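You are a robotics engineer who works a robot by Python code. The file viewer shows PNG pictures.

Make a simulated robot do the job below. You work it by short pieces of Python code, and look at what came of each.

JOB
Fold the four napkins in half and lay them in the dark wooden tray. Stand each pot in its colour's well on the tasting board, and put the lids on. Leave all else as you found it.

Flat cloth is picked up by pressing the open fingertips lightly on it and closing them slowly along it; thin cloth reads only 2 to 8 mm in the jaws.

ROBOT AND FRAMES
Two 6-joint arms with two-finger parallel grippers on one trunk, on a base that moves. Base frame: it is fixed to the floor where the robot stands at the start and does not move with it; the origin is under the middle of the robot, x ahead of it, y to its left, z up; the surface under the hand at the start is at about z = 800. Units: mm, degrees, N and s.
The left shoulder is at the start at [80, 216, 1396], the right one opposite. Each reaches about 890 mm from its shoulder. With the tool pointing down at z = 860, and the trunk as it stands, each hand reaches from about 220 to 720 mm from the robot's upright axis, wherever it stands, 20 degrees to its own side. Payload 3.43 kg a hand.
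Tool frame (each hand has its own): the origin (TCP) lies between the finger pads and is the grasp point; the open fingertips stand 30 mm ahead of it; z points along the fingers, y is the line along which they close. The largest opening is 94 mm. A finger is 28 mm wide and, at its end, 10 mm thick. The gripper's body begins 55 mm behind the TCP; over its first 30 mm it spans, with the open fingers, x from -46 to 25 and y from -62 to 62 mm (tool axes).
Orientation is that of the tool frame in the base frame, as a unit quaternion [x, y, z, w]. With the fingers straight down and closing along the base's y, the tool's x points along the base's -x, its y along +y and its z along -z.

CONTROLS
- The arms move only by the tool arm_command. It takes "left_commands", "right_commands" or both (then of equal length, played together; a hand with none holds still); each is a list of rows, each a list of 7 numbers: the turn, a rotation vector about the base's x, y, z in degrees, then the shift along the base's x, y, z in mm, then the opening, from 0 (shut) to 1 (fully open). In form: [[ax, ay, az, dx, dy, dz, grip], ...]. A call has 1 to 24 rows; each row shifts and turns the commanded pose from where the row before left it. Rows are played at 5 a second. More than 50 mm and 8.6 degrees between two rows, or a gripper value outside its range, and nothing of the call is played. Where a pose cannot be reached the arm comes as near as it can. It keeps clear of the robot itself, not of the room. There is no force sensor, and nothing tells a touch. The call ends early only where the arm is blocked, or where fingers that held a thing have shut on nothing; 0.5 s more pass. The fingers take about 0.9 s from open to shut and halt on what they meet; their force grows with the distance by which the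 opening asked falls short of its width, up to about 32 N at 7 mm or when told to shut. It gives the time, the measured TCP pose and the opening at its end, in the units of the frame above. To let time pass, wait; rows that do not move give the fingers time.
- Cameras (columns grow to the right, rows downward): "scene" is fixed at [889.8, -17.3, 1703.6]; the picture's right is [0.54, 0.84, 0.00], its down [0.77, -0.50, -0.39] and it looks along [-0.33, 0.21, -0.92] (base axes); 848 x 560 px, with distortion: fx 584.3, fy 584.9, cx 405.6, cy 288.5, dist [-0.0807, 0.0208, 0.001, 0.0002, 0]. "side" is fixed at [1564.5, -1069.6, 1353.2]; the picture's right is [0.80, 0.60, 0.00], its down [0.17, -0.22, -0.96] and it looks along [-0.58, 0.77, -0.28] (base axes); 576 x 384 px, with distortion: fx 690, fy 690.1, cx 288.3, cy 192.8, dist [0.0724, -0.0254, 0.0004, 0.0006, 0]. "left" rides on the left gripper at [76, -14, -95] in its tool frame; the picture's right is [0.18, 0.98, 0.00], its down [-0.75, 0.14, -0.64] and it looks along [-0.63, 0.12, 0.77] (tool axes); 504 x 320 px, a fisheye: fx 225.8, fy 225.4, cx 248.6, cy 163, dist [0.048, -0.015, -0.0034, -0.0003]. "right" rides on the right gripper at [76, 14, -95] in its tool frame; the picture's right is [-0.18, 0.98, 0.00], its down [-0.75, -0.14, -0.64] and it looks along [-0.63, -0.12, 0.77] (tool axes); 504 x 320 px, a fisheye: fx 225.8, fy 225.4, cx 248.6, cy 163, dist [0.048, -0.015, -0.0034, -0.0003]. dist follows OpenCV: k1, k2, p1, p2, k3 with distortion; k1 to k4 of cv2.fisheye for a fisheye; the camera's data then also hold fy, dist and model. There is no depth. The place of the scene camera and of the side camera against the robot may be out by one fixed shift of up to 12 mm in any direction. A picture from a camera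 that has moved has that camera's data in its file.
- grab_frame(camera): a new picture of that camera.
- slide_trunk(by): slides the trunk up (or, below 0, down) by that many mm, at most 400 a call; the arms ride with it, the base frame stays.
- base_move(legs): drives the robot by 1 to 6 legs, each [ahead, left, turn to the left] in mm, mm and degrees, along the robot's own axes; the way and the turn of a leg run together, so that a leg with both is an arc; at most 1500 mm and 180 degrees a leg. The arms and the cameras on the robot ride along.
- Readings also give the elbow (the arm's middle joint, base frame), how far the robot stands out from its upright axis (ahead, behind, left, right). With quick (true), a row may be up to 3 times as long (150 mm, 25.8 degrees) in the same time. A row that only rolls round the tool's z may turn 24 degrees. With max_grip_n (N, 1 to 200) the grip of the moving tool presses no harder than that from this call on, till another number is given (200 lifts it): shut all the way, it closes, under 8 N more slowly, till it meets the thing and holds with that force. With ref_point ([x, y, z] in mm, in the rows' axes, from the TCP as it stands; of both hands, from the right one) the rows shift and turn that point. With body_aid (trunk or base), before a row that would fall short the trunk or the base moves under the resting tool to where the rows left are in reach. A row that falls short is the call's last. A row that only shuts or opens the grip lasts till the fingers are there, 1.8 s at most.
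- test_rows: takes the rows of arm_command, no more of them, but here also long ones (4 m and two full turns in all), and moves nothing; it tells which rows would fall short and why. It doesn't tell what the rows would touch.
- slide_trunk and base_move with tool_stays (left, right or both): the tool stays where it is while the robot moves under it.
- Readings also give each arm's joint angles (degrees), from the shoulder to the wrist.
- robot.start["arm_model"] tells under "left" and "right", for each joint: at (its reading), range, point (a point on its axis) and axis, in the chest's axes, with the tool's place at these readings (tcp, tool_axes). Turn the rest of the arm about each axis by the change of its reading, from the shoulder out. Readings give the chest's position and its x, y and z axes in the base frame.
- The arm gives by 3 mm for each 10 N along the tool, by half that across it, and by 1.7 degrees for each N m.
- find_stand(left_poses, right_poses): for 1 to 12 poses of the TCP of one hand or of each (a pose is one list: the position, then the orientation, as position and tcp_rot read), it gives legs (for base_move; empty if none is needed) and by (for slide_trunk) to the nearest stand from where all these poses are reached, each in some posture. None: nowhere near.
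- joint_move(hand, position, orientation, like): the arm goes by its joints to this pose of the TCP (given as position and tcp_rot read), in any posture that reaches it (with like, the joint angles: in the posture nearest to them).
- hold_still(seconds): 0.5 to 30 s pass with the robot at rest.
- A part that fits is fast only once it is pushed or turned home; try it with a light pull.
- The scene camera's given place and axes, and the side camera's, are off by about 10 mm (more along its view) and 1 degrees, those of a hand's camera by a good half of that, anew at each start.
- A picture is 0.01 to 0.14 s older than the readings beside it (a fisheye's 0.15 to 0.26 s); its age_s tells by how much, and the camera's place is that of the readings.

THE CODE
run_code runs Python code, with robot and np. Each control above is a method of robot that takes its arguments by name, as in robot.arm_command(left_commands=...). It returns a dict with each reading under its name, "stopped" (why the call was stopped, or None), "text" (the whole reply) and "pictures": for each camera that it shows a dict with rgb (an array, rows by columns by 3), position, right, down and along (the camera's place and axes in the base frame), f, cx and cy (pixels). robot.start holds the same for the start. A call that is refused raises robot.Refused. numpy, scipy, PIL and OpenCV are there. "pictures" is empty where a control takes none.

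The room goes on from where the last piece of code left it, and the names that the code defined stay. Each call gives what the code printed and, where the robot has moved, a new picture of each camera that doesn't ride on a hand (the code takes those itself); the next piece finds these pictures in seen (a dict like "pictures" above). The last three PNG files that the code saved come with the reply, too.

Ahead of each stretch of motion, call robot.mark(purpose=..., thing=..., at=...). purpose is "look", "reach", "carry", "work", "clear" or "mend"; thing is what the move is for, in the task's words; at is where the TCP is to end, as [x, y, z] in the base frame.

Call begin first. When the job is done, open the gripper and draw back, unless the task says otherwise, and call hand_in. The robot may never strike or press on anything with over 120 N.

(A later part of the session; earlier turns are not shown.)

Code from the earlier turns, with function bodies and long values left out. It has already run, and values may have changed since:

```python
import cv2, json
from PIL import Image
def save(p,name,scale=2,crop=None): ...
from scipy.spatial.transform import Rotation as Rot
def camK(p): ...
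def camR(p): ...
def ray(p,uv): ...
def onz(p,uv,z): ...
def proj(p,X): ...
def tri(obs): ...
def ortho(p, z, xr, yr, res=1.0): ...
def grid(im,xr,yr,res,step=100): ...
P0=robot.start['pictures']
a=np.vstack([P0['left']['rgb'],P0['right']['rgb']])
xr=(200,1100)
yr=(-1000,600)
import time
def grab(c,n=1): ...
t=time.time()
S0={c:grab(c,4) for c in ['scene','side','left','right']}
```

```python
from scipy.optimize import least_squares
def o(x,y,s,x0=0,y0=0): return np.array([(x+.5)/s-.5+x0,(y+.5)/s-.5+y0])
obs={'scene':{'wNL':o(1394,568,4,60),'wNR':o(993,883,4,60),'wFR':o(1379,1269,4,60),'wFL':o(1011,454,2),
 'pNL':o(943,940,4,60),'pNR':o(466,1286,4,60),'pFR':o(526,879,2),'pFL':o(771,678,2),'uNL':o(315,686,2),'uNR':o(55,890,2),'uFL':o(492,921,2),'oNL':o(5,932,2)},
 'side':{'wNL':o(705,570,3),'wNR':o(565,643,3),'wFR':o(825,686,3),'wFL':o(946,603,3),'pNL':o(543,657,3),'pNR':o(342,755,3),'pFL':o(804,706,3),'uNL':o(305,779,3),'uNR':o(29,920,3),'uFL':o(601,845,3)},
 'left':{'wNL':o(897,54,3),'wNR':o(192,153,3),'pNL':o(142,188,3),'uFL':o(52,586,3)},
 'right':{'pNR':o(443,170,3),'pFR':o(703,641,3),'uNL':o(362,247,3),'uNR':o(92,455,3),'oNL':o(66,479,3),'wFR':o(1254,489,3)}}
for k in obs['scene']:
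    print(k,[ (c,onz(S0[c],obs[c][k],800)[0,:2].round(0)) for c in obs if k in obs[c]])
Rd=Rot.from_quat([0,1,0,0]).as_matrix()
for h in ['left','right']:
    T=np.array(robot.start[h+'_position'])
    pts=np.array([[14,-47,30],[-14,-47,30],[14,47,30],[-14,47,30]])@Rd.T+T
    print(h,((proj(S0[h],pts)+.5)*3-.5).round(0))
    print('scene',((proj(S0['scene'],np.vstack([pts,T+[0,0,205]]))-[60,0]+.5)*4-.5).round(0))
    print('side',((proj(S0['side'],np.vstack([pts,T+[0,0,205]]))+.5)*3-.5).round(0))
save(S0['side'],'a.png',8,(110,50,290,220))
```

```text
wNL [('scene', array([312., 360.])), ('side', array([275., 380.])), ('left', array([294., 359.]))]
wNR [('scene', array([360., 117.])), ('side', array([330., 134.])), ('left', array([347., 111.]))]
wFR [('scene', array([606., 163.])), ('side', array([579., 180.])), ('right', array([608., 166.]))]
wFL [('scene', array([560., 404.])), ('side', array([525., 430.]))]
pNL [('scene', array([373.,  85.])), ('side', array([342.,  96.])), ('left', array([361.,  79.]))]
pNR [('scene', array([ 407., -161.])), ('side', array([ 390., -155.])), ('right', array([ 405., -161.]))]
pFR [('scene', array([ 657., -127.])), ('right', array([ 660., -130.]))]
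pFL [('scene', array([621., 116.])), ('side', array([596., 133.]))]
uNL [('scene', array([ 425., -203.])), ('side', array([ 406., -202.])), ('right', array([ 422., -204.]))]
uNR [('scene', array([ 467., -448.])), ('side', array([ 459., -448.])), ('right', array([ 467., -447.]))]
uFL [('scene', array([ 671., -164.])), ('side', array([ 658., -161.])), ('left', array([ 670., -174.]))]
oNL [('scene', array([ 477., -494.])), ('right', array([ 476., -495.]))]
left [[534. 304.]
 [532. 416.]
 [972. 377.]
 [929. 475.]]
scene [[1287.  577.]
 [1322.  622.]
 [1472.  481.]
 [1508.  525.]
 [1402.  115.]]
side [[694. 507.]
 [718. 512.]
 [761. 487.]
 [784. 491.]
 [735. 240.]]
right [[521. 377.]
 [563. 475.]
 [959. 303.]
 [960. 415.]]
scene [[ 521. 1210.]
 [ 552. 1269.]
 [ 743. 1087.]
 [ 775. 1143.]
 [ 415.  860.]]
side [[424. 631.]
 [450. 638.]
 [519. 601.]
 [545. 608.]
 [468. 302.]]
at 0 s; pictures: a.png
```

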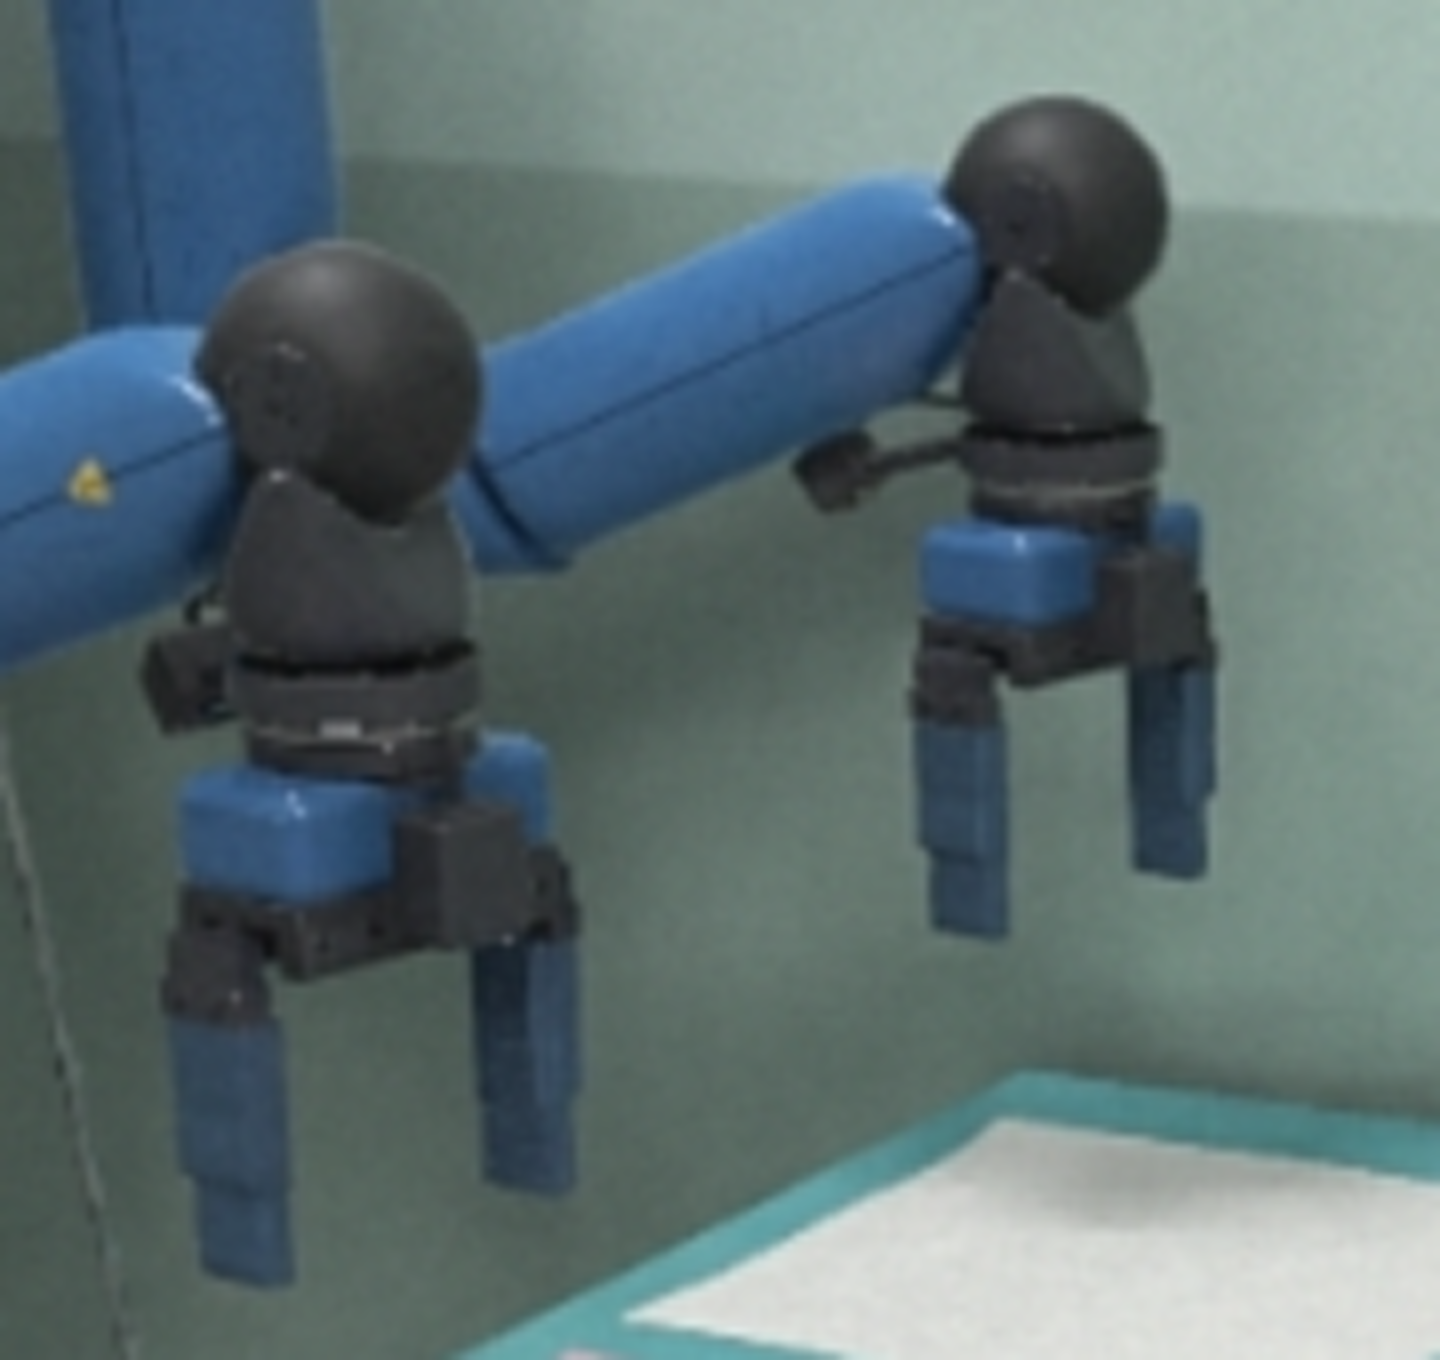

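```python
from scipy.spatial import cKDTree
from scipy import ndimage as ndi
CAL={c:np.zeros(6) for c in ['scene','side','left','right']}
def cor(p,c,par=None):
    par=CAL[c] if par is None else par
    q=dict(p); R=camR(p); q['position']=np.array(p['position'])+R@par[:3]
    R2=R@Rot.from_rotvec(np.radians(par[3:])).as_matrix()
    q['right'],q['down'],q['along']=R2[:,0],R2[:,1],R2[:,2]; return q
TL=np.array(robot.start['left_position']);TR=np.array(robot.start['right_position'])
known=[]
def K_(c,T,tp,uv,w): known.append((c,T,np.array(tp,float),uv,w))
for tp,uv in [((14,-47,30),(524,273)),((-14,-47,30),(523,388)),((14,47,30),(995,354)),((-14,47,30),(951,455))]: K_('left',TL,tp,o(*uv,3),1)
for tp,uv in [((14,-47,30),(521,378)),((-14,-47,30),(560,472)),((14,47,30),(971,308)),((-14,47,30),(970,410))]: K_('right',TR,tp,o(*uv,3),1)
for T,tp,uv in [(TR,(14,-57,30),(200,1275)),(TR,(-14,-47,30),(294,1282)),(TR,(14,47,30),(484,1183)),(TR,(-14,47,30),(555,1195)),(TL,(14,-57,30),(931,930)),(TL,(-14,-47,30),(1008,938)),(TL,(14,47,30),(1133,872)),(TL,(-14,47,30),(1190,880)),(TR,(0,0,-205),(341,382)),(TL,(0,0,-205),(1057,207))]: K_('side',T,tp,o(*uv,8,110,50),1.5)
for T,tp,uv in [(TL,(-14,-47,30),(1334,632)),(TL,(-14,-57,30),(1315,642)),(TL,(-14,47,30),(1525,535)),(TL,(-14,57,30),(1543,525)),(TR,(-14,-47,30),(556,1273)),(TR,(-14,-57,30),(532,1283)),(TR,(-14,47,30),(785,1144)),(TR,(-14,57,30),(806,1135)),(TL,(0,0,-205),(1422,133)),(TR,(0,0,-205),(432,868))]: K_('scene',T,tp,o(*uv,4,60,0),1.2)
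names=list(obs['scene'])
cams=['scene','side','left','right']
def res(x):
    pars={c:x[6*i:6*i+6] for i,c in enumerate(cams)}; h=x[24]; fw=x[25]; XY=x[26:].reshape(-1,2)
    Q={c:cor(S0[c],c,pars[c]) for c in cams}; r=[]
    for c in cams:
        for k,uv in obs[c].items():
            r+=list((proj(Q[c],[*XY[names.index(k)],h])[0]-uv)*1.5)
        s=(10,1) if c in('scene','side') else (4,.6)
        r+=list(pars[c][:3]/s[0])+list(pars[c][3:]/s[1])
    for c,T,tp,uv,w in known:
        tp=tp.copy()
        if abs(tp[0])==14: tp[0]=np.sign(tp[0])*fw
        r+=list((proj(Q[c],T+Rd@tp)[0]-uv)*w)
    r.append((h-800)/10); r.append((fw-14)/1)
    return np.array(r)
x0=np.r_[np.zeros(24),800,14,np.concatenate([onz(S0['scene'],obs['scene'][k],800)[0,:2] for k in names])]
sol=least_squares(res,x0,loss='soft_l1')
x=sol.x; cov=np.linalg.inv(sol.jac.T@sol.jac); sd=np.sqrt(np.diag(cov))
for i,c in enumerate(cams): CAL[c]=x[6*i:6*i+6].copy(); print(c,CAL[c].round(2),sd[6*i:6*i+6].round(2))
print('h',x[24],sd[24],'fw',x[25]); print(dict(zip(names,x[26:].reshape(-1,2).round(1).tolist())))
print(sol.fun.round(1))
```

```text
scene [-5.3  -6.65 -0.71 -0.12  0.13 -0.69] [3.19 3.31 1.75 0.19 0.19 0.13]
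side [ 2.02 -5.83  2.93 -0.49  0.15  0.18] [4.86 4.74 4.57 0.15 0.16 0.17]
left [-7.000e-01  4.590e+00  1.137e+01  3.300e-01 -3.500e-01 -1.000e-02] [0.7  0.98 0.93 0.39 0.22 0.19]
right [-1.05  1.32  3.04  0.65  0.11 -0.62] [0.75 1.07 0.95 0.35 0.21 0.17]
h 799.8807955899169 0.8102712963630716 fw 13.035755262224447
{'wNL': [303.8, 357.7], 'wNR': [355.2, 115.3], 'wFR': [600.9, 162.7], 'wFL': [550.9, 405.5], 'pNL': [368.1, 82.7], 'pNR': [406.2, -162.7], 'pFR': [654.5, -127.2], 'pFL': [615.8, 116.9], 'uNL': [423.2, -205.1], 'uNR': [469.9, -448.4], 'uFL': [668.9, -163.6], 'oNL': [479.3, -494.2]}
[-0.1 -0.2  0.6  0.1 -0.3  0.7 -0.2 -0.1  0.1 -0.2  0.3  0.2 -0.4  0.3
  0.  -0.1 -0.3 -0.5  0.7  0.3 -0.4  0.2  0.   0.  -0.5 -0.7 -0.1 -0.1
  0.1 -0.7 -0.  -0.4 -1.3  0.7  0.   0.6  0.4  0.1  1.2  0.2 -1.   0.1
  0.   0.5  1.5 -0.3 -0.   0.2  0.3 -1.1  0.2 -0.6  0.3 -0.5  0.1  0.2
 -0.   0.1  0.1 -0.  -0.8 -0.1  0.3 -0.2 -0.2  1.1  2.8  0.5 -0.6 -0.
  0.2 -0.   0.6 -0.3 -0.4  0.3 -1.1 -0.2  0.  -0.   0.9 -0.3 -0.3  0.3
  0.8  1.1  0.2 -1.   0.2  0.2  0.3  0.2 -0.3  0.   0.  -0.2  0.5 -0.2
  0.5 -0.1 -0.8 -0.1 -0.7  1.5  0.1 -0.5  0.2 -0.2 -0.2 -0.3 -1.3  0.5
  0.2  0.   0.5 -0.4 -0.4 -0.3 -0.2  0.2 -0.1  0.1 -0.   0.3  0.2 -0.2
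 -0.2 -0.1 -1.1  0.3 -0.6  0.3  0.7 -0.9  0.6  0.1 -0.6  0.9  0.2 -0.3
  0.9 -0.9 -0.3 -0.2 -0.  -1. ]
at 0 s; pictures: none, as the robot has not moved
```

```python
C0={c:cor(S0[c],c) for c in cams}
# table front edge
e=np.vstack([onz(C0['scene'],o(*uv,4,60),800) for uv in [(310,1359),(850,925),(1040,780),(1420,492)]]+[onz(C0['scene'],o(0,901,2),800)])
print(e.round(1)); k=np.polyfit(e[:,1],e[:,0],1); TH=np.degrees(np.arctan(-k[0])); print(TH,k)
U=np.array([np.cos(np.radians(TH)),np.sin(np.radians(TH)),0]);V=np.array([-U[1],U[0],0]);Z=np.array([0,0,1.])
RT=np.array([U,V,Z]).T
def B(u,v,z=800): return u*U+v*V+z*Z
def Tb(X): return np.array(X)@RT
def totab(p):
    q=dict(p)
    for k in ['position','right','down','along']: q[k]=np.array(p[k])@RT
    return q
def top(p,z,ur,vr,res=1.0,step=100,g=True):
    im=ortho(totab(p),z,ur,vr,res)
    return grid(im,ur,vr,res,step) if g else im
for c in ['scene','side','right']:
    Image.fromarray(top(C0[c],800,(250,1050),(-1000,500))).save('o_%s.png'%c)
print({k:Tb([*xy,800])[:2].round(0).tolist() for k,xy in zip(names,x[26:].reshape(-1,2))})
```

```text
[[ 400.7 -231.7  800. ]
 [ 339.6   51.   800. ]
 [ 318.7  158.3  800. ]
 [ 272.5  392.5  800. ]
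 [ 454.3 -490.3  800. ]]
11.696855393434499 [-2.07032808e-01  3.52182212e+02]
{'wNL': [370.0, 289.0], 'wNR': [371.0, 41.0], 'wFR': [621.0, 37.0], 'wFL': [622.0, 285.0], 'pNL': [377.0, 6.0], 'pNR': [365.0, -242.0], 'pFR': [615.0, -257.0], 'pFL': [627.0, -10.0], 'uNL': [373.0, -287.0], 'uNR': [369.0, -534.0], 'uFL': [622.0, -296.0], 'oNL': [369.0, -581.0]}
at 0 s; pictures: o_scene.png, o_side.png, o_right.png
```

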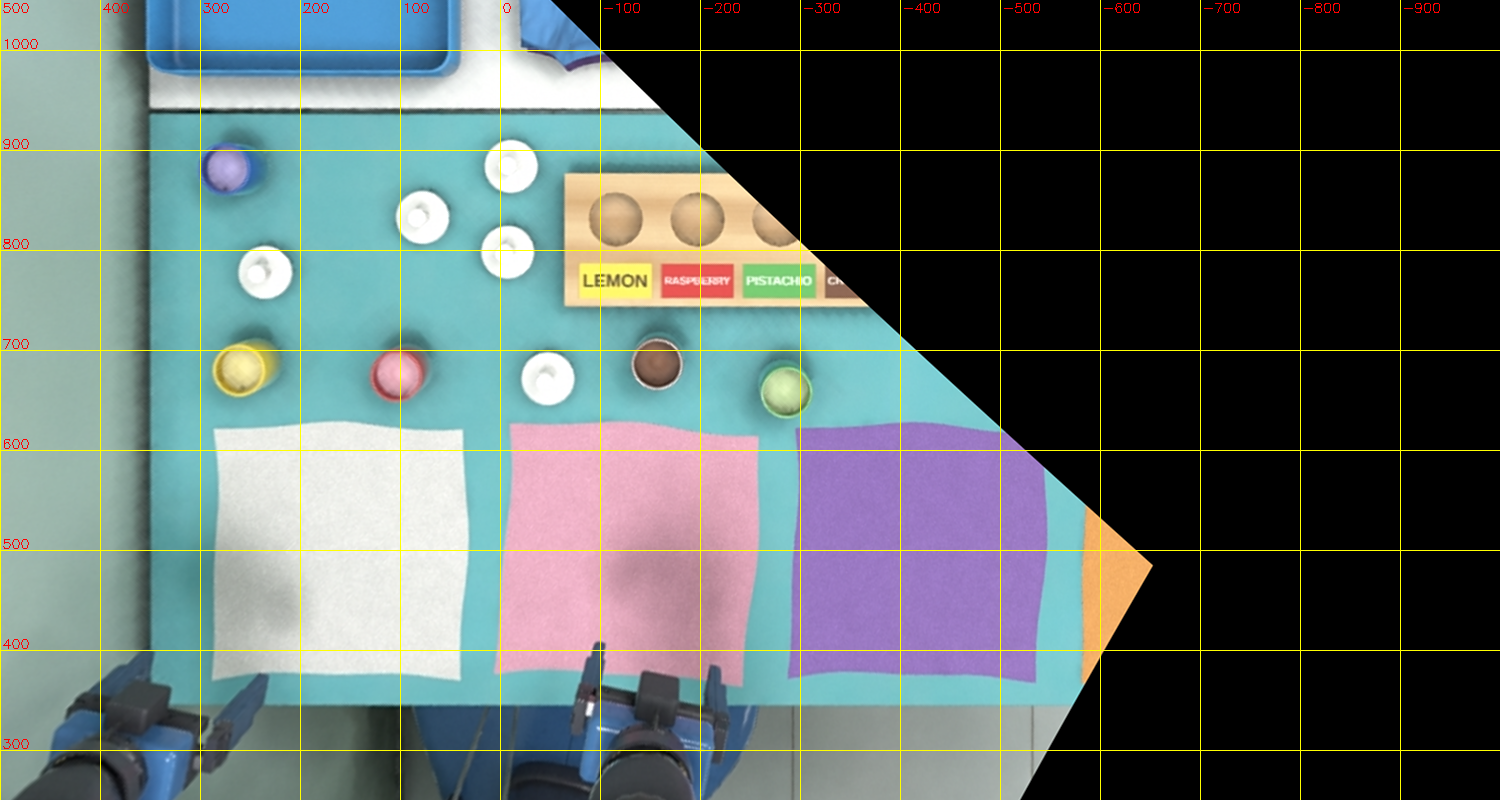

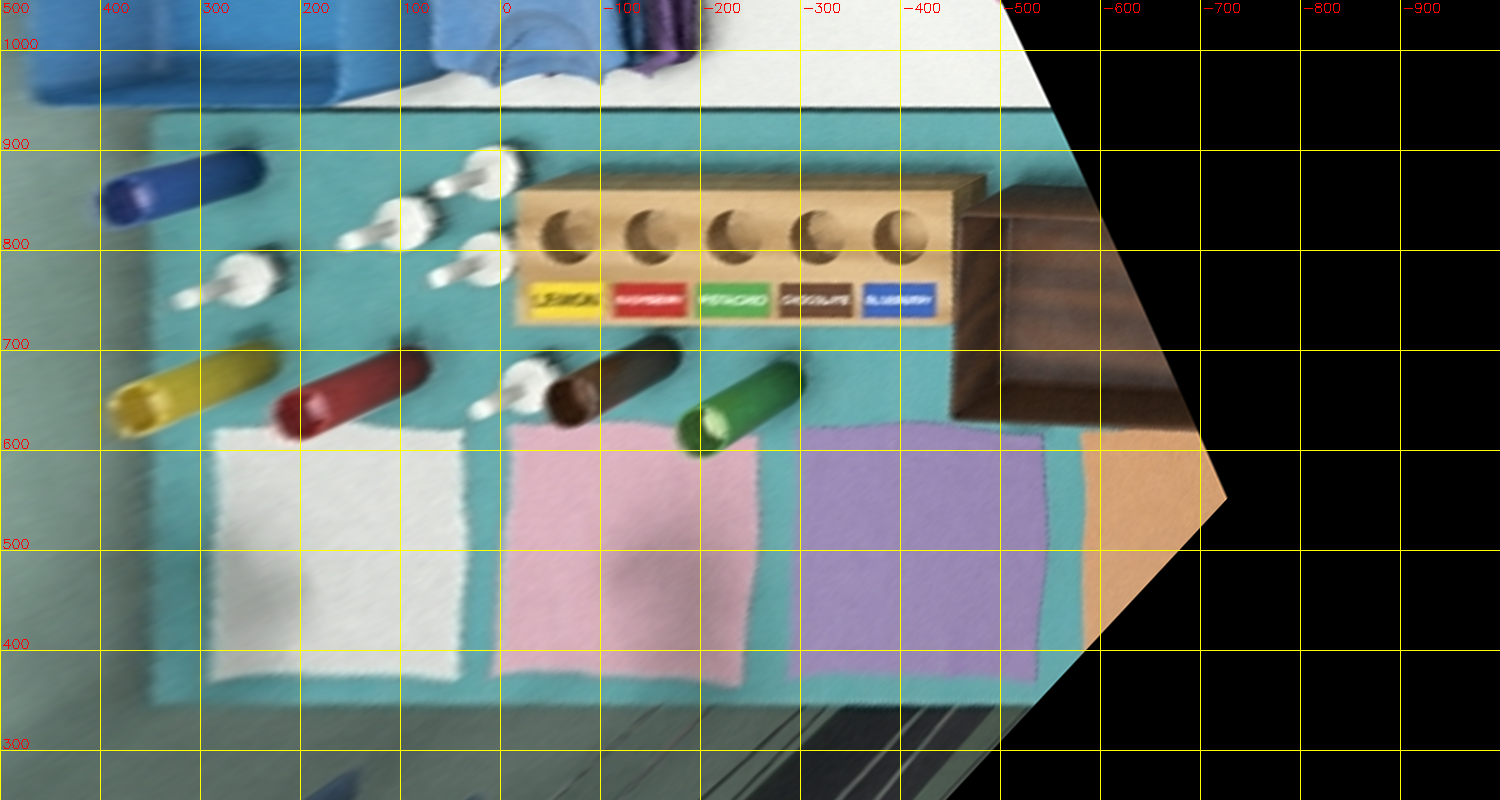

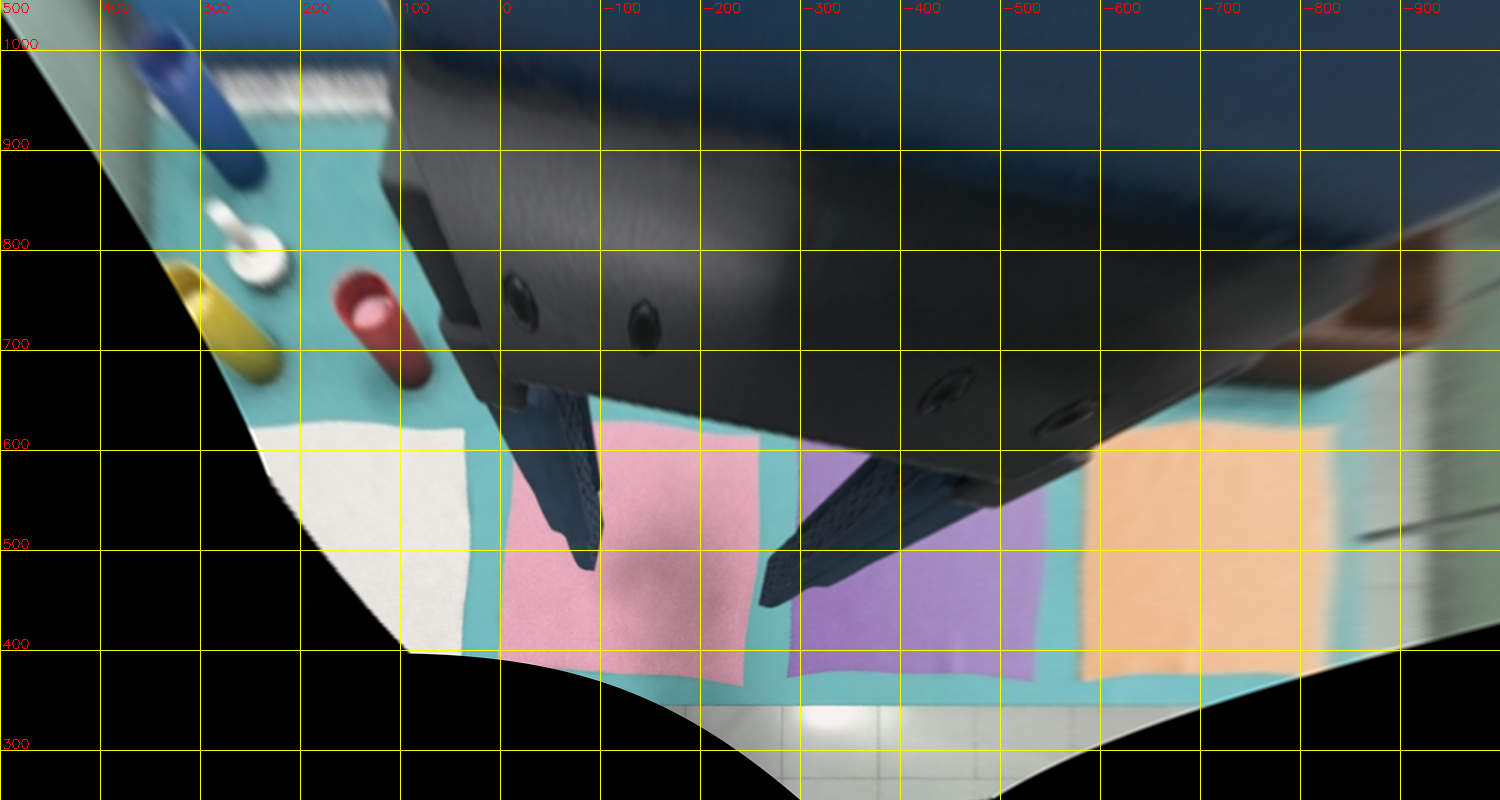

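```python
def Rtool(yaw=0,lean=0,roll=0):
    # yaw about z from the table's axes; lean>0 tips the fingers away from the robot (+u)
    return Rot.from_rotvec(np.radians(roll)*U)*Rot.from_rotvec(-np.radians(lean)*V)*Rot.from_euler('z',TH+yaw,degrees=True)*Rot.from_quat([0,1,0,0])
def pose(u,v,z,yaw=0,lean=0): return [*B(u,v,z).round(1).tolist(),*Rtool(yaw,lean).as_quat().round(4).tolist()]
def fs(L=None,R=None):
    kw={}
    if L: kw['left_poses']=L
    if R: kw['right_poses']=R
    r=robot.find_stand(**kw); return r['text']
print(fs([pose(830,-560,840,90),pose(700,-560,960,90)],[pose(830,-770,840,90),pose(700,-770,960,90)]))
print(fs([pose(500,265,830,90)],[pose(500,60,830,90)]))
print(fs([pose(882,255,830,0)]))
print(fs([pose(930,0,830,0)],[pose(930,-200,830,0)]))
print(fs([pose(1100,0,830,0)],[pose(1100,-200,830,0)]))
print('wall foot',Tb(onz(C0['scene'],[o(530,265,4,60),o(800,520,4,60),o(1000,720,4,60)],0)).round(0))
print('base rim',Tb(onz(C0['scene'],[o(700,650,4,60),o(900,720,4,60),o(1030,780,4,60),o(375,1130,4,60),o(405,1270,4,60)],200)).round(0))
save(S0['side'],'a.png',5,(0,0,180,330))
```

```text
legs: None
by: None
legs: [[150.0, 0.0, 0.0]]
by: -100.0
legs: [[150.0, 0.0, 0.0], [0.0, 0.0, -30.0]]
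by: -200.0
legs: None
by: None
legs: None
by: None
wall foot [[-906.  366.    0.]
 [-474.  366.    0.]
 [-181.  358.    0.]]
base rim [[-273.  166.  200.]
 [-113.  238.  200.]
 [  -2.  275.  200.]
 [-107. -251.  200.]
 [  -3. -296.  200.]]
at 0 s; pictures: scene, side, a.png
```

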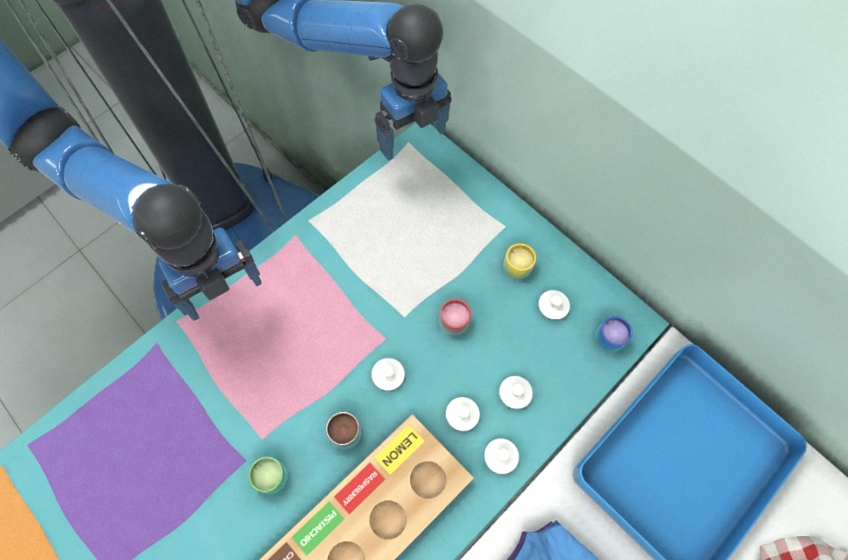

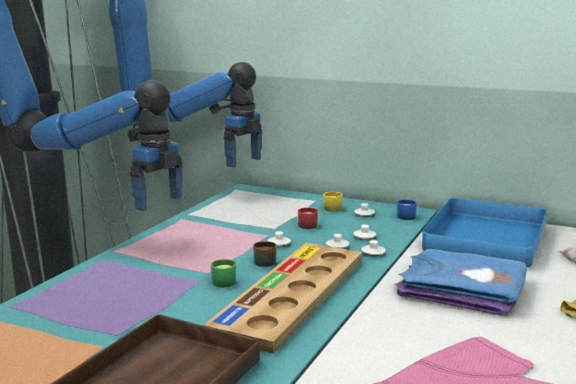

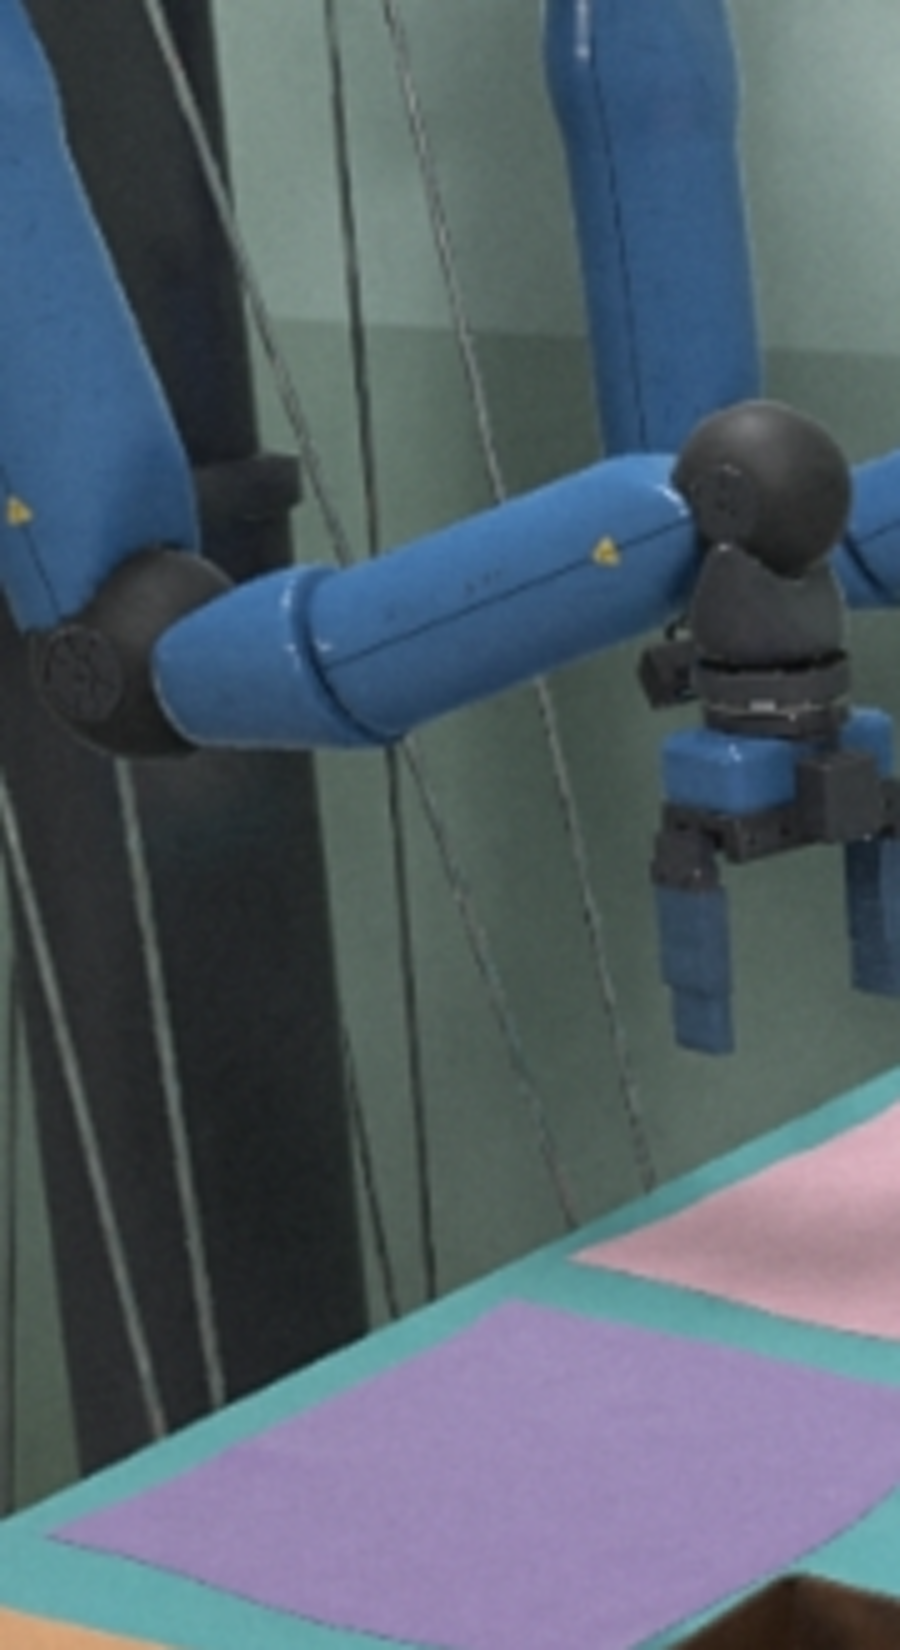

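```python
AM=robot.start['arm_model']
def fk(h,q):
    m=AM[h]; R=np.eye(3); t=np.zeros(3); pts=[]
    for i in range(7):
        a=np.array(m['axis'][i]); p=np.array(m['point'][i]); pts.append(R@p+t)
        if np.linalg.norm(a)<.5: continue
        Ri=Rot.from_rotvec(a/np.linalg.norm(a)*np.radians(q[i]-m['at'][i])).as_matrix()
        t=t+R@(p-Ri@p); R=R@Ri
    return R@np.array(m['tcp'])+t, R@np.array(m['tool_axes']).T, pts
def ik(h,P,Rm,stand,q0=None):
    # stand=(u,v,heading rel. table, chest z); P base frame
    c=B(stand[0],stand[1],stand[3]); Rc=Rot.from_euler('z',TH+stand[2],degrees=True).as_matrix()
    p=Rc.T@(P-c); Rm=Rc.T@Rm; idx=[0,1,3,4,5,6]
    rg=np.array(AM[h]['range'])[idx]
    def full(y): q=np.zeros(7); q[idx]=y; return q
    def f(y):
        a,b,_=fk(h,full(y)); return np.r_[a-p,Rot.from_matrix(b@Rm.T).as_rotvec()*200]
    y0=np.clip(np.array(AM[h]['at'] if q0 is None else q0)[idx],rg[:,0]+.01,rg[:,1]-.01)
    s=least_squares(f,y0,bounds=(rg[:,0],rg[:,1]))
    q=full(s.x); el=Tb(Rc@fk(h,q)[2][3]+c)
    return q,float(np.linalg.norm(s.fun)),el
def chk(h,u,v,z,yaw,lean,stand):
    q,e,el=ik(h,B(u,v,z),Rtool(yaw,lean).as_matrix(),stand); print(h,(u,v,z,yaw,lean),q.round(0),'err',round(e,1),'elbow',el.round(0))
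st=(0,0,-TH,1396)
chk('left',500,265,830,90,0,st);chk('right',500,60,830,90,0,st)
for L,R in [([pose(500,265,830,90)],None),(None,[pose(500,60,830,90)]),([pose(500,265,830,-90)],[pose(500,60,830,90)]),([pose(500,-25,830,-90)],[pose(500,-230,830,90)]),
  ([pose(830,0,840,0)],[pose(830,-200,840,0)]),([pose(870,0,840,0)],[pose(870,-300,840,0)]),([pose(830,-300,840,0)],[pose(830,-500,840,0)]),
  ([pose(830,-560,840,-90)],[pose(830,-770,840,90)]),([pose(760,-560,840,-90)],[pose(760,-770,840,90)]),([pose(500,-600,830,-90)],[pose(500,-810,830,90)]),(None,[pose(830,-770,840,90)]),(None,[pose(830,-1000,840,90)])]:
    print(L and Tb(L[0][:3]).round(0),R and Tb(R[0][:3]).round(0),fs(L,R).replace('\n',' '))
```

```text
left (500, 265, 830, 90, 0) [ 22.   4.   0.  92.  -0. -96.  79.] err 0.0 elbow [ 186.  207. 1038.]
right (500, 60, 830, 90, 0) [-43.  35.   0.  46.  -0. -81. -58.] err 0.0 elbow [ 238. -102. 1121.]
[500. 265. 830.] None legs: [] by: 0.0
None [500.  60. 830.] legs: [[150.0, 0.0, 0.0]] by: -100.0
[500. 265. 830.] [500.  60. 830.] legs: [[150.0, 0.0, 0.0]] by: -100.0
[500. -25. 830.] [ 500. -230.  830.] legs: [] by: -100.0
[830.   0. 840.] [ 830. -200.  840.] legs: [[225.0, 0.0, 0.0], [0.0, 0.0, 15.0]] by: -100.0
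[870.   0. 840.] [ 870. -300.  840.] legs: [[225.0, -75.0, 0.0], [0.0, 0.0, 15.0]] by: -200.0
[ 830. -300.  840.] [ 830. -500.  840.] legs: [[300.0, -375.0, 0.0], [0.0, 0.0, 15.0]] by: -100.0
[ 830. -560.  840.] [ 830. -770.  840.] legs: [[300.0, -450.0, 0.0]] by: -200.0
[ 760. -560.  840.] [ 760. -770.  840.] legs: [[300.0, -450.0, 0.0]] by: -100.0
[ 500. -600.  830.] [ 500. -810.  830.] legs: [[300.0, -450.0, 0.0]] by: 0.0
None [ 830. -770.  840.] legs: [[300.0, -450.0, 0.0], [0.0, 0.0, 30.0]] by: -100.0
None [  830. -1000.   840.] legs: [[300.0, -450.0, 0.0], [0.0, 0.0, 30.0]] by: -200.0
at 0 s; pictures: scene, side
```

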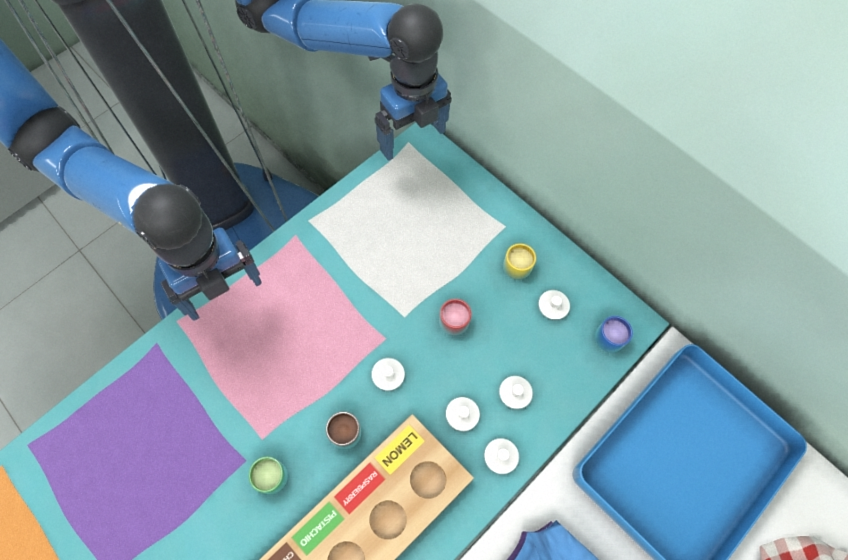

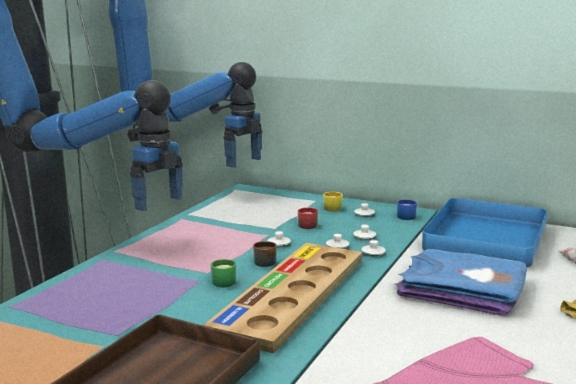

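```python
from scipy.interpolate import PchipInterpolator
LAST={k:v for k,v in robot.start.items() if k!='pictures'}
def meas(h,r=None):
    r=r or LAST
    P=Tb(r[h+'_position']); R=Rot.from_quat(r[h+'_tcp_rot'])
    M=RT.T@(R*Rot.from_quat([0,1,0,0]).inv()).as_matrix()   # = Rx(roll) Ry(-lean) Rz(yaw)
    a=Rot.from_matrix(M).as_euler('XYZ',degrees=True)
    return np.array([*P,a[2],-a[1],r[h+'_width'],a[0]])
CMD={h:meas(h) for h in['left','right']}
def S(u,v,z,yaw,lean,g,roll=0): return np.array([u,v,z,yaw,lean,g,roll],float)
def tip(u,v,z,yaw,lean,g,roll=0):
    d=Tb(Rtool(yaw,lean,roll).apply([0,0,30.])); return S(u-d[0],v-d[1],z-d[2],yaw,lean,g,roll)
def path(h,wps,start=None,ease=True):
    s0=CMD[h] if start is None else start
    ts=[0];ss=[s0]
    for n,s in wps: ts.append(ts[-1]+n); ss.append(np.array(s,float))
    ss=np.array(ss); N=ts[-1]
    if ease: f=PchipInterpolator([-1]+ts+[N+1],np.vstack([ss[0],ss,ss[-1]]))
    else:
        from scipy.interpolate import interp1d
        f=interp1d(ts,ss,axis=0)
    st=f(np.arange(N+1)); st[:,5]=np.interp(np.arange(N+1),ts,ss[:,5])
    rows=[]
    for a,b in zip(st[:-1],st[1:]):
        dR=(Rtool(b[3],b[4],b[6])*Rtool(a[3],a[4],a[6]).inv()).as_rotvec(degrees=True)
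        rows.append([*dR.tolist(),*(B(*b[:3])-B(*a[:3])).tolist(),float(np.clip(b[5]/94,0,1))])
    return rows,st
def show(r=None):
    r=r or LAST
    for h in['left','right']:
        m=meas(h,r); print(h,'meas',m.round(1),'d',(m-CMD[h]).round(1),'q',r[h+'_joint angles'],'elb',Tb(r[h+'_elbow']).round(0))
    print('t',r['clock'],'stopped',r['stopped'],'chest',Tb(r['chest position']).round(1),'hd',round(np.degrees(np.arctan2(r['chest axes'][0][1],r['chest axes'][0][0]))-TH,2))
def go(L=None,R=None,test=False,ease=True,quiet=False,**kw):
    global LAST
    args={};ends={}
    for h,w in(('left',L),('right',R)):
        if w:
            rows,st=path(h,w,ease=ease); args[h+'_commands']=rows; ends[h]=st[-1]
            a=np.array(rows); ms,mr=np.linalg.norm(a[:,3:6],axis=1).max(),np.linalg.norm(a[:,:3],axis=1).max()
            if test or ms>50 or mr>8.6: print(h,len(rows),'rows max',ms.round(1),mr.round(1))
    if test:
        print(robot.test_rows(**args)['text']); return
    r=robot.arm_command(**args,**kw); LAST={k:v for k,v in r.items() if k!='pictures'}
    CMD.update(ends)
    if not quiet or r['stopped']: show()
    if r['stopped']: print(r['text']); raise RuntimeError('stopped')
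    return r
def mark(p,t,s): robot.mark(purpose=p,thing=t,at=B(*s[:3]).round(1).tolist())
print(CMD)
Lw=[(8,S(465,238,895,50,0,75)),(8,S(497,260,844,90,0,60))]
Rw=[(8,S(470,-40,905,45,0,75)),(8,S(496.5,58,844,90,0,60))]
go(Lw,Rw,test=True)
```

```text
{'left': array([424.90616978, 245.55650447, 925.3       , -11.69685539,
        -0.        ,  94.1       ,  -0.        ]), 'right': array([ 432.27200762, -159.34500755,  925.5       ,  -11.69685539,
         -0.        ,   94.1       ,   -0.        ])}
left 16 rows max 10.7 10.3
right 16 rows max 21.0 9.4
every row is in reach
at 0 s; pictures: scene, side
```

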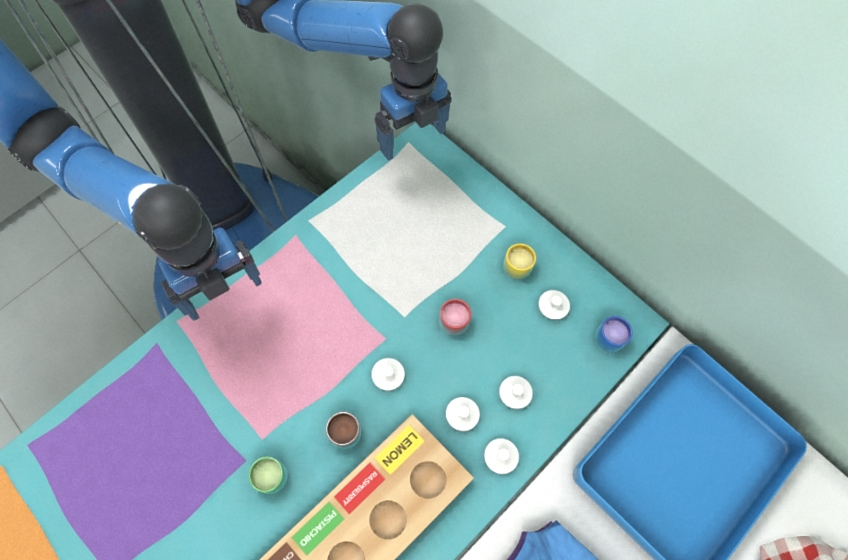

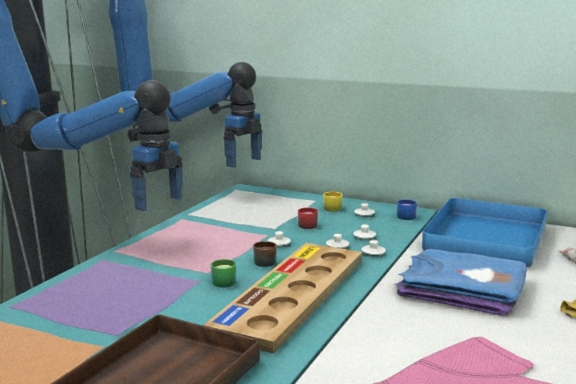

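```python
Lw=[(9,S(465,238,892,44,0,75)),(8,S(497,260,843,90,0,60))]
Rw=[(9,S(472,-25,898,44,0,75)),(8,S(496.5,58,843,90,0,60))]
mark('reach','white napkin',Lw[-1][1])
go(Lw,Rw)
def snap(cs=('scene','side','left','right'),n=2): return {c:grab(c,n) for c in cs}
S1=snap()
def hands(Sx,name='hands.png',s=2): save(np.vstack([Sx['left']['rgb'],Sx['right']['rgb']]),name,s)
hands(S1)
ur=(340,660);vr=(0,360)
Image.fromarray(np.hstack([top(cor(S1[c],c),800,ur,vr,.7,50) for c in ['left','right','scene']])).save('a.png')
S1r=dict(LAST)
```

```text
left meas [4.972e+02 2.599e+02 8.432e+02 8.990e+01 2.000e-01 6.020e+01 1.000e-01] d [ 0.2 -0.1  0.2 -0.1  0.2  0.2  0.1] q [21.4, 3.7, 0.0, 95.1, -0.1, -98.6, 80.2] elb [ 181.  205. 1037.]
right meas [ 4.964e+02  5.840e+01  8.432e+02  9.010e+01 -1.000e-01  5.890e+01
  1.000e-01] d [-0.1  0.4  0.2  0.1 -0.1 -1.1  0.1] q [-43.4, 33.2, 0.0, 51.9, 0.1, -85.0, -58.4] elb [ 230. -107. 1113.]
t 4.2 stopped None chest [5.0000e-01 2.0000e-01 1.3957e+03] hd -11.7
at 4 s; pictures: scene, side, hands.png, a.png
```

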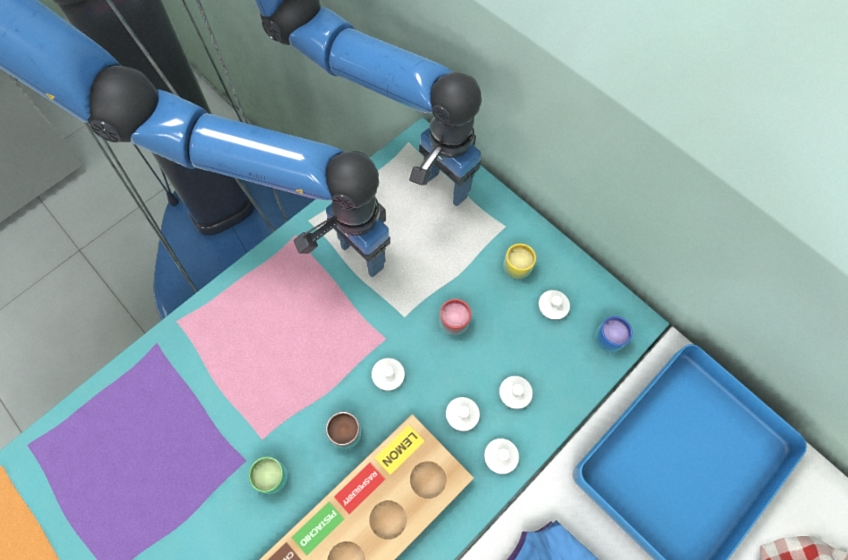

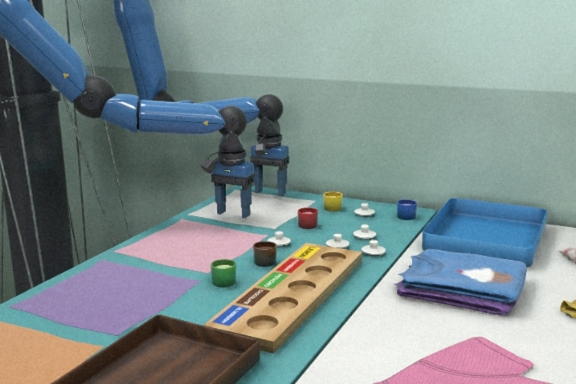

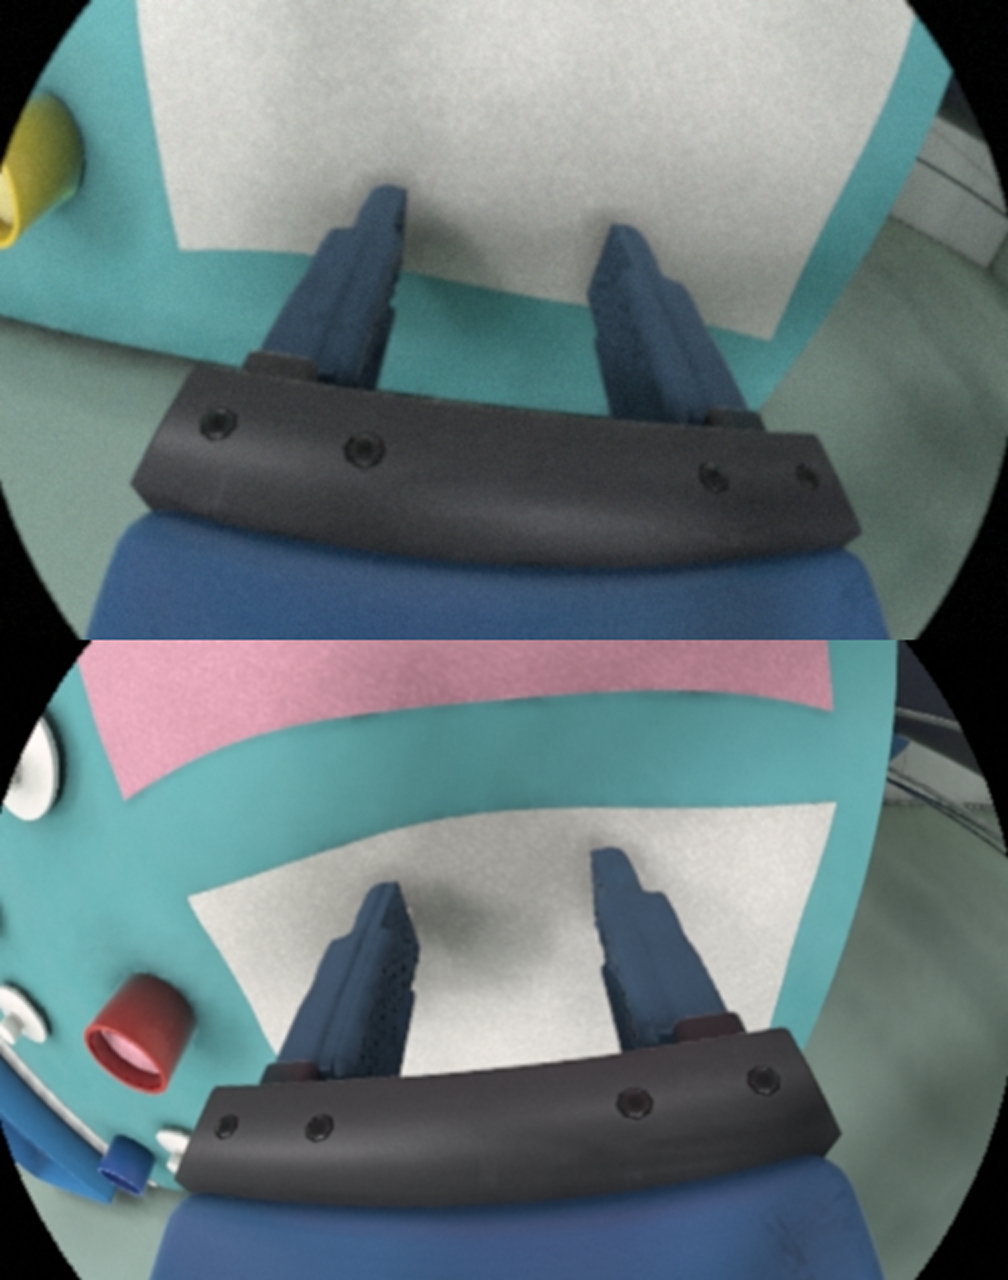

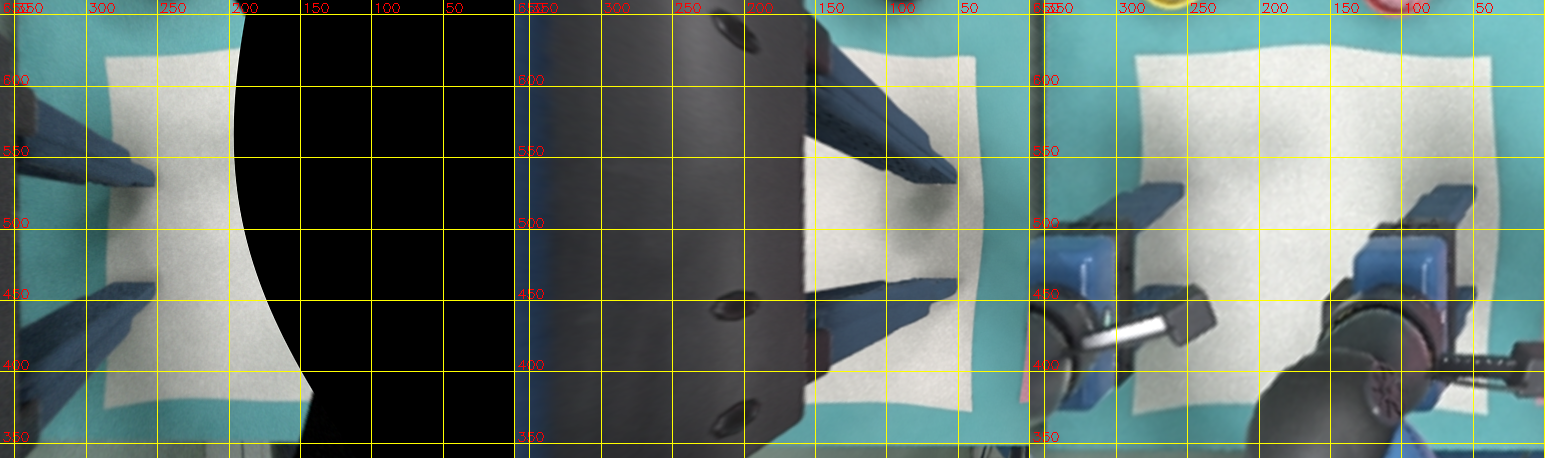

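```python
np.set_printoptions(suppress=True,linewidth=170)
OB=[(c,S0[c],k,uv,1.5) for c in obs for k,uv in obs[c].items()]
KN=[(c,S0[c],T,Rd,tp,uv,w) for c,T,tp,uv,w in known]
PT={k:np.array([*xy,800.]) for k,xy in zip(names,x[26:].reshape(-1,2))}   # flat points on the table
P3={}  # free points
OB+=[('left',S1['left'],'wFL',o(178,248,2),1.5),('left',S1['left'],'wNL',o(770,340,2),1.5),('right',S1['right'],'wFR',o(188,257,2),1.5),('right',S1['right'],'wNR',o(836,162,2),1.5),('right',S1['right'],'pFL',o(125,160,2),1.5),('right',S1['right'],'pNL',o(834,71,2),1.5)]
for h,l in [('left',[((14,-30,30),(407,189)),((14,30,30),(612,225)),((-14,30,30),(588,288))]),('right',[((14,-30,30),(399,243)),((-14,-30,30),(419,308)),((14,30,30),(592,212))])]:
    for tp,uv in l: KN.append((h,S1[h],np.array(S1r[h+'_position']),Rot.from_quat(S1r[h+'_tcp_rot']).as_matrix(),np.array(tp,float),o(*uv,2),1))
def BA(verbose=True):
    global H0
    n2=list(PT);n3=list(P3)
    def res(x):
        pars={c:x[6*i:6*i+6] for i,c in enumerate(cams)}; h=x[24]; fw=x[25]; XY=x[26:26+2*len(n2)].reshape(-1,2); X3=x[26+2*len(n2):].reshape(-1,3)
        cache={}
        def Q(c,p):
            if id(p) not in cache: cache[id(p)]=cor(p,c,pars[c])
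            return cache[id(p)]
        r=[]
        for c,p,k,uv,w in OB:
            X=[*XY[n2.index(k)],h] if k in PT else X3[n3.index(k)]
            r+=list((proj(Q(c,p),X)[0]-uv)*w)
        for c,p,T,R,tp,uv,w in KN:
            tp=tp.copy()
            if abs(tp[0])==14: tp[0]=np.sign(tp[0])*fw
            r+=list((proj(Q(c,p),T+R@tp)[0]-uv)*w)
        for c in cams:
            s=(10,1) if c in('scene','side') else (5,.6)
            r+=list(pars[c][:3]/s[0])+list(pars[c][3:]/s[1])
        r.append((h-800)/10); r.append((fw-14)/1)
        return np.array(r)
    x0=np.r_[np.concatenate([CAL[c] for c in cams]),800,13,np.concatenate([PT[k][:2] for k in n2]),np.concatenate([P3[k] for k in n3]) if n3 else []]
    sol=least_squares(res,x0,loss='soft_l1'); x=sol.x; sd=np.sqrt(np.diag(np.linalg.inv(sol.jac.T@sol.jac)))
    for i,c in enumerate(cams): CAL[c]=x[6*i:6*i+6].copy(); print(c,CAL[c].round(2),sd[6*i:6*i+6].round(2))
    H0=x[24]; print('h',x[24].round(2),sd[24].round(2),'fw',x[25].round(2),'rms',np.sqrt(np.mean(sol.fun**2)).round(2))
    for i,k in enumerate(n2): PT[k]=np.r_[x[26+2*i:28+2*i],H0]
    for i,k in enumerate(n3): P3[k]=x[26+2*len(n2)+3*i:29+2*len(n2)+3*i]
    if verbose: print({k:Tb(v).round(1).tolist() for k,v in {**PT,**P3}.items()})
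    f=sol.fun[:2*len(OB)].reshape(-1,2)
    print('big',[(OB[i][0],OB[i][2],f[i].round(1)) for i in range(len(OB)) if np.abs(f[i]).max()>1.8])
BA()
```

```text
scene [-6.02 -7.56 -1.05 -0.16  0.19 -0.71] [3.1  3.12 1.6  0.18 0.18 0.12]
side [ 2.22 -6.39  1.14 -0.51  0.16  0.14] [4.84 4.66 4.24 0.15 0.16 0.17]
left [-1.21  4.41 10.82  0.08 -0.2   0.24] [0.59 0.78 0.78 0.29 0.19 0.15]
right [-0.78  1.5   3.2   0.8   0.08 -0.6 ] [0.61 0.81 0.72 0.29 0.18 0.16]
h 799.15 0.58 fw 13.0 rms 0.63
{'wNL': [370.7, 289.5, 799.1], 'wNR': [371.2, 40.9, 799.1], 'wFR': [620.9, 38.3, 799.1], 'wFL': [621.5, 286.6, 799.1], 'pNL': [376.8, 7.3, 799.1], 'pNR': [364.5, -241.6, 799.1], 'pFR': [615.0, -257.1, 799.1], 'pFL': [627.3, -8.5, 799.1], 'uNL': [372.6, -286.6, 799.1], 'uNR': [368.9, -534.4, 799.1], 'uFL': [621.7, -295.6, 799.1], 'oNL': [368.9, -581.2, 799.1]}
big []
at 4 s; pictures: none, as the robot has not moved
```

```python
Lw=[(4,S(497,259,827.5,90,0,60))]
Rw=[(4,S(496.5,58,827.5,90,0,60))]
mark('reach','white napkin',Lw[-1][1])
go(Lw,Rw)
S2=snap(('left','right'));hands(S2)
```

```text
left meas [496.7 259.1 831.1  89.9   0.4  59.8   0.3] d [-0.3  0.1  3.6 -0.1  0.4 -0.2  0.3] q [21.3, 3.7, 0.0, 92.7, -0.2, -96.1, 80.3] elb [ 181.  205. 1037.]
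right meas [496.6  58.3 831.3  90.    0.2  58.9   0.1] d [ 0.1  0.3  3.8 -0.   0.2 -1.1  0.1] q [-43.4, 34.2, 0.0, 47.7, 0.1, -81.8, -58.3] elb [ 234. -105. 1117.]
t 5.2 stopped None chest [  -1.6   -0.5 1396. ] hd -11.7
at 5 s; pictures: scene, side, hands.png
```

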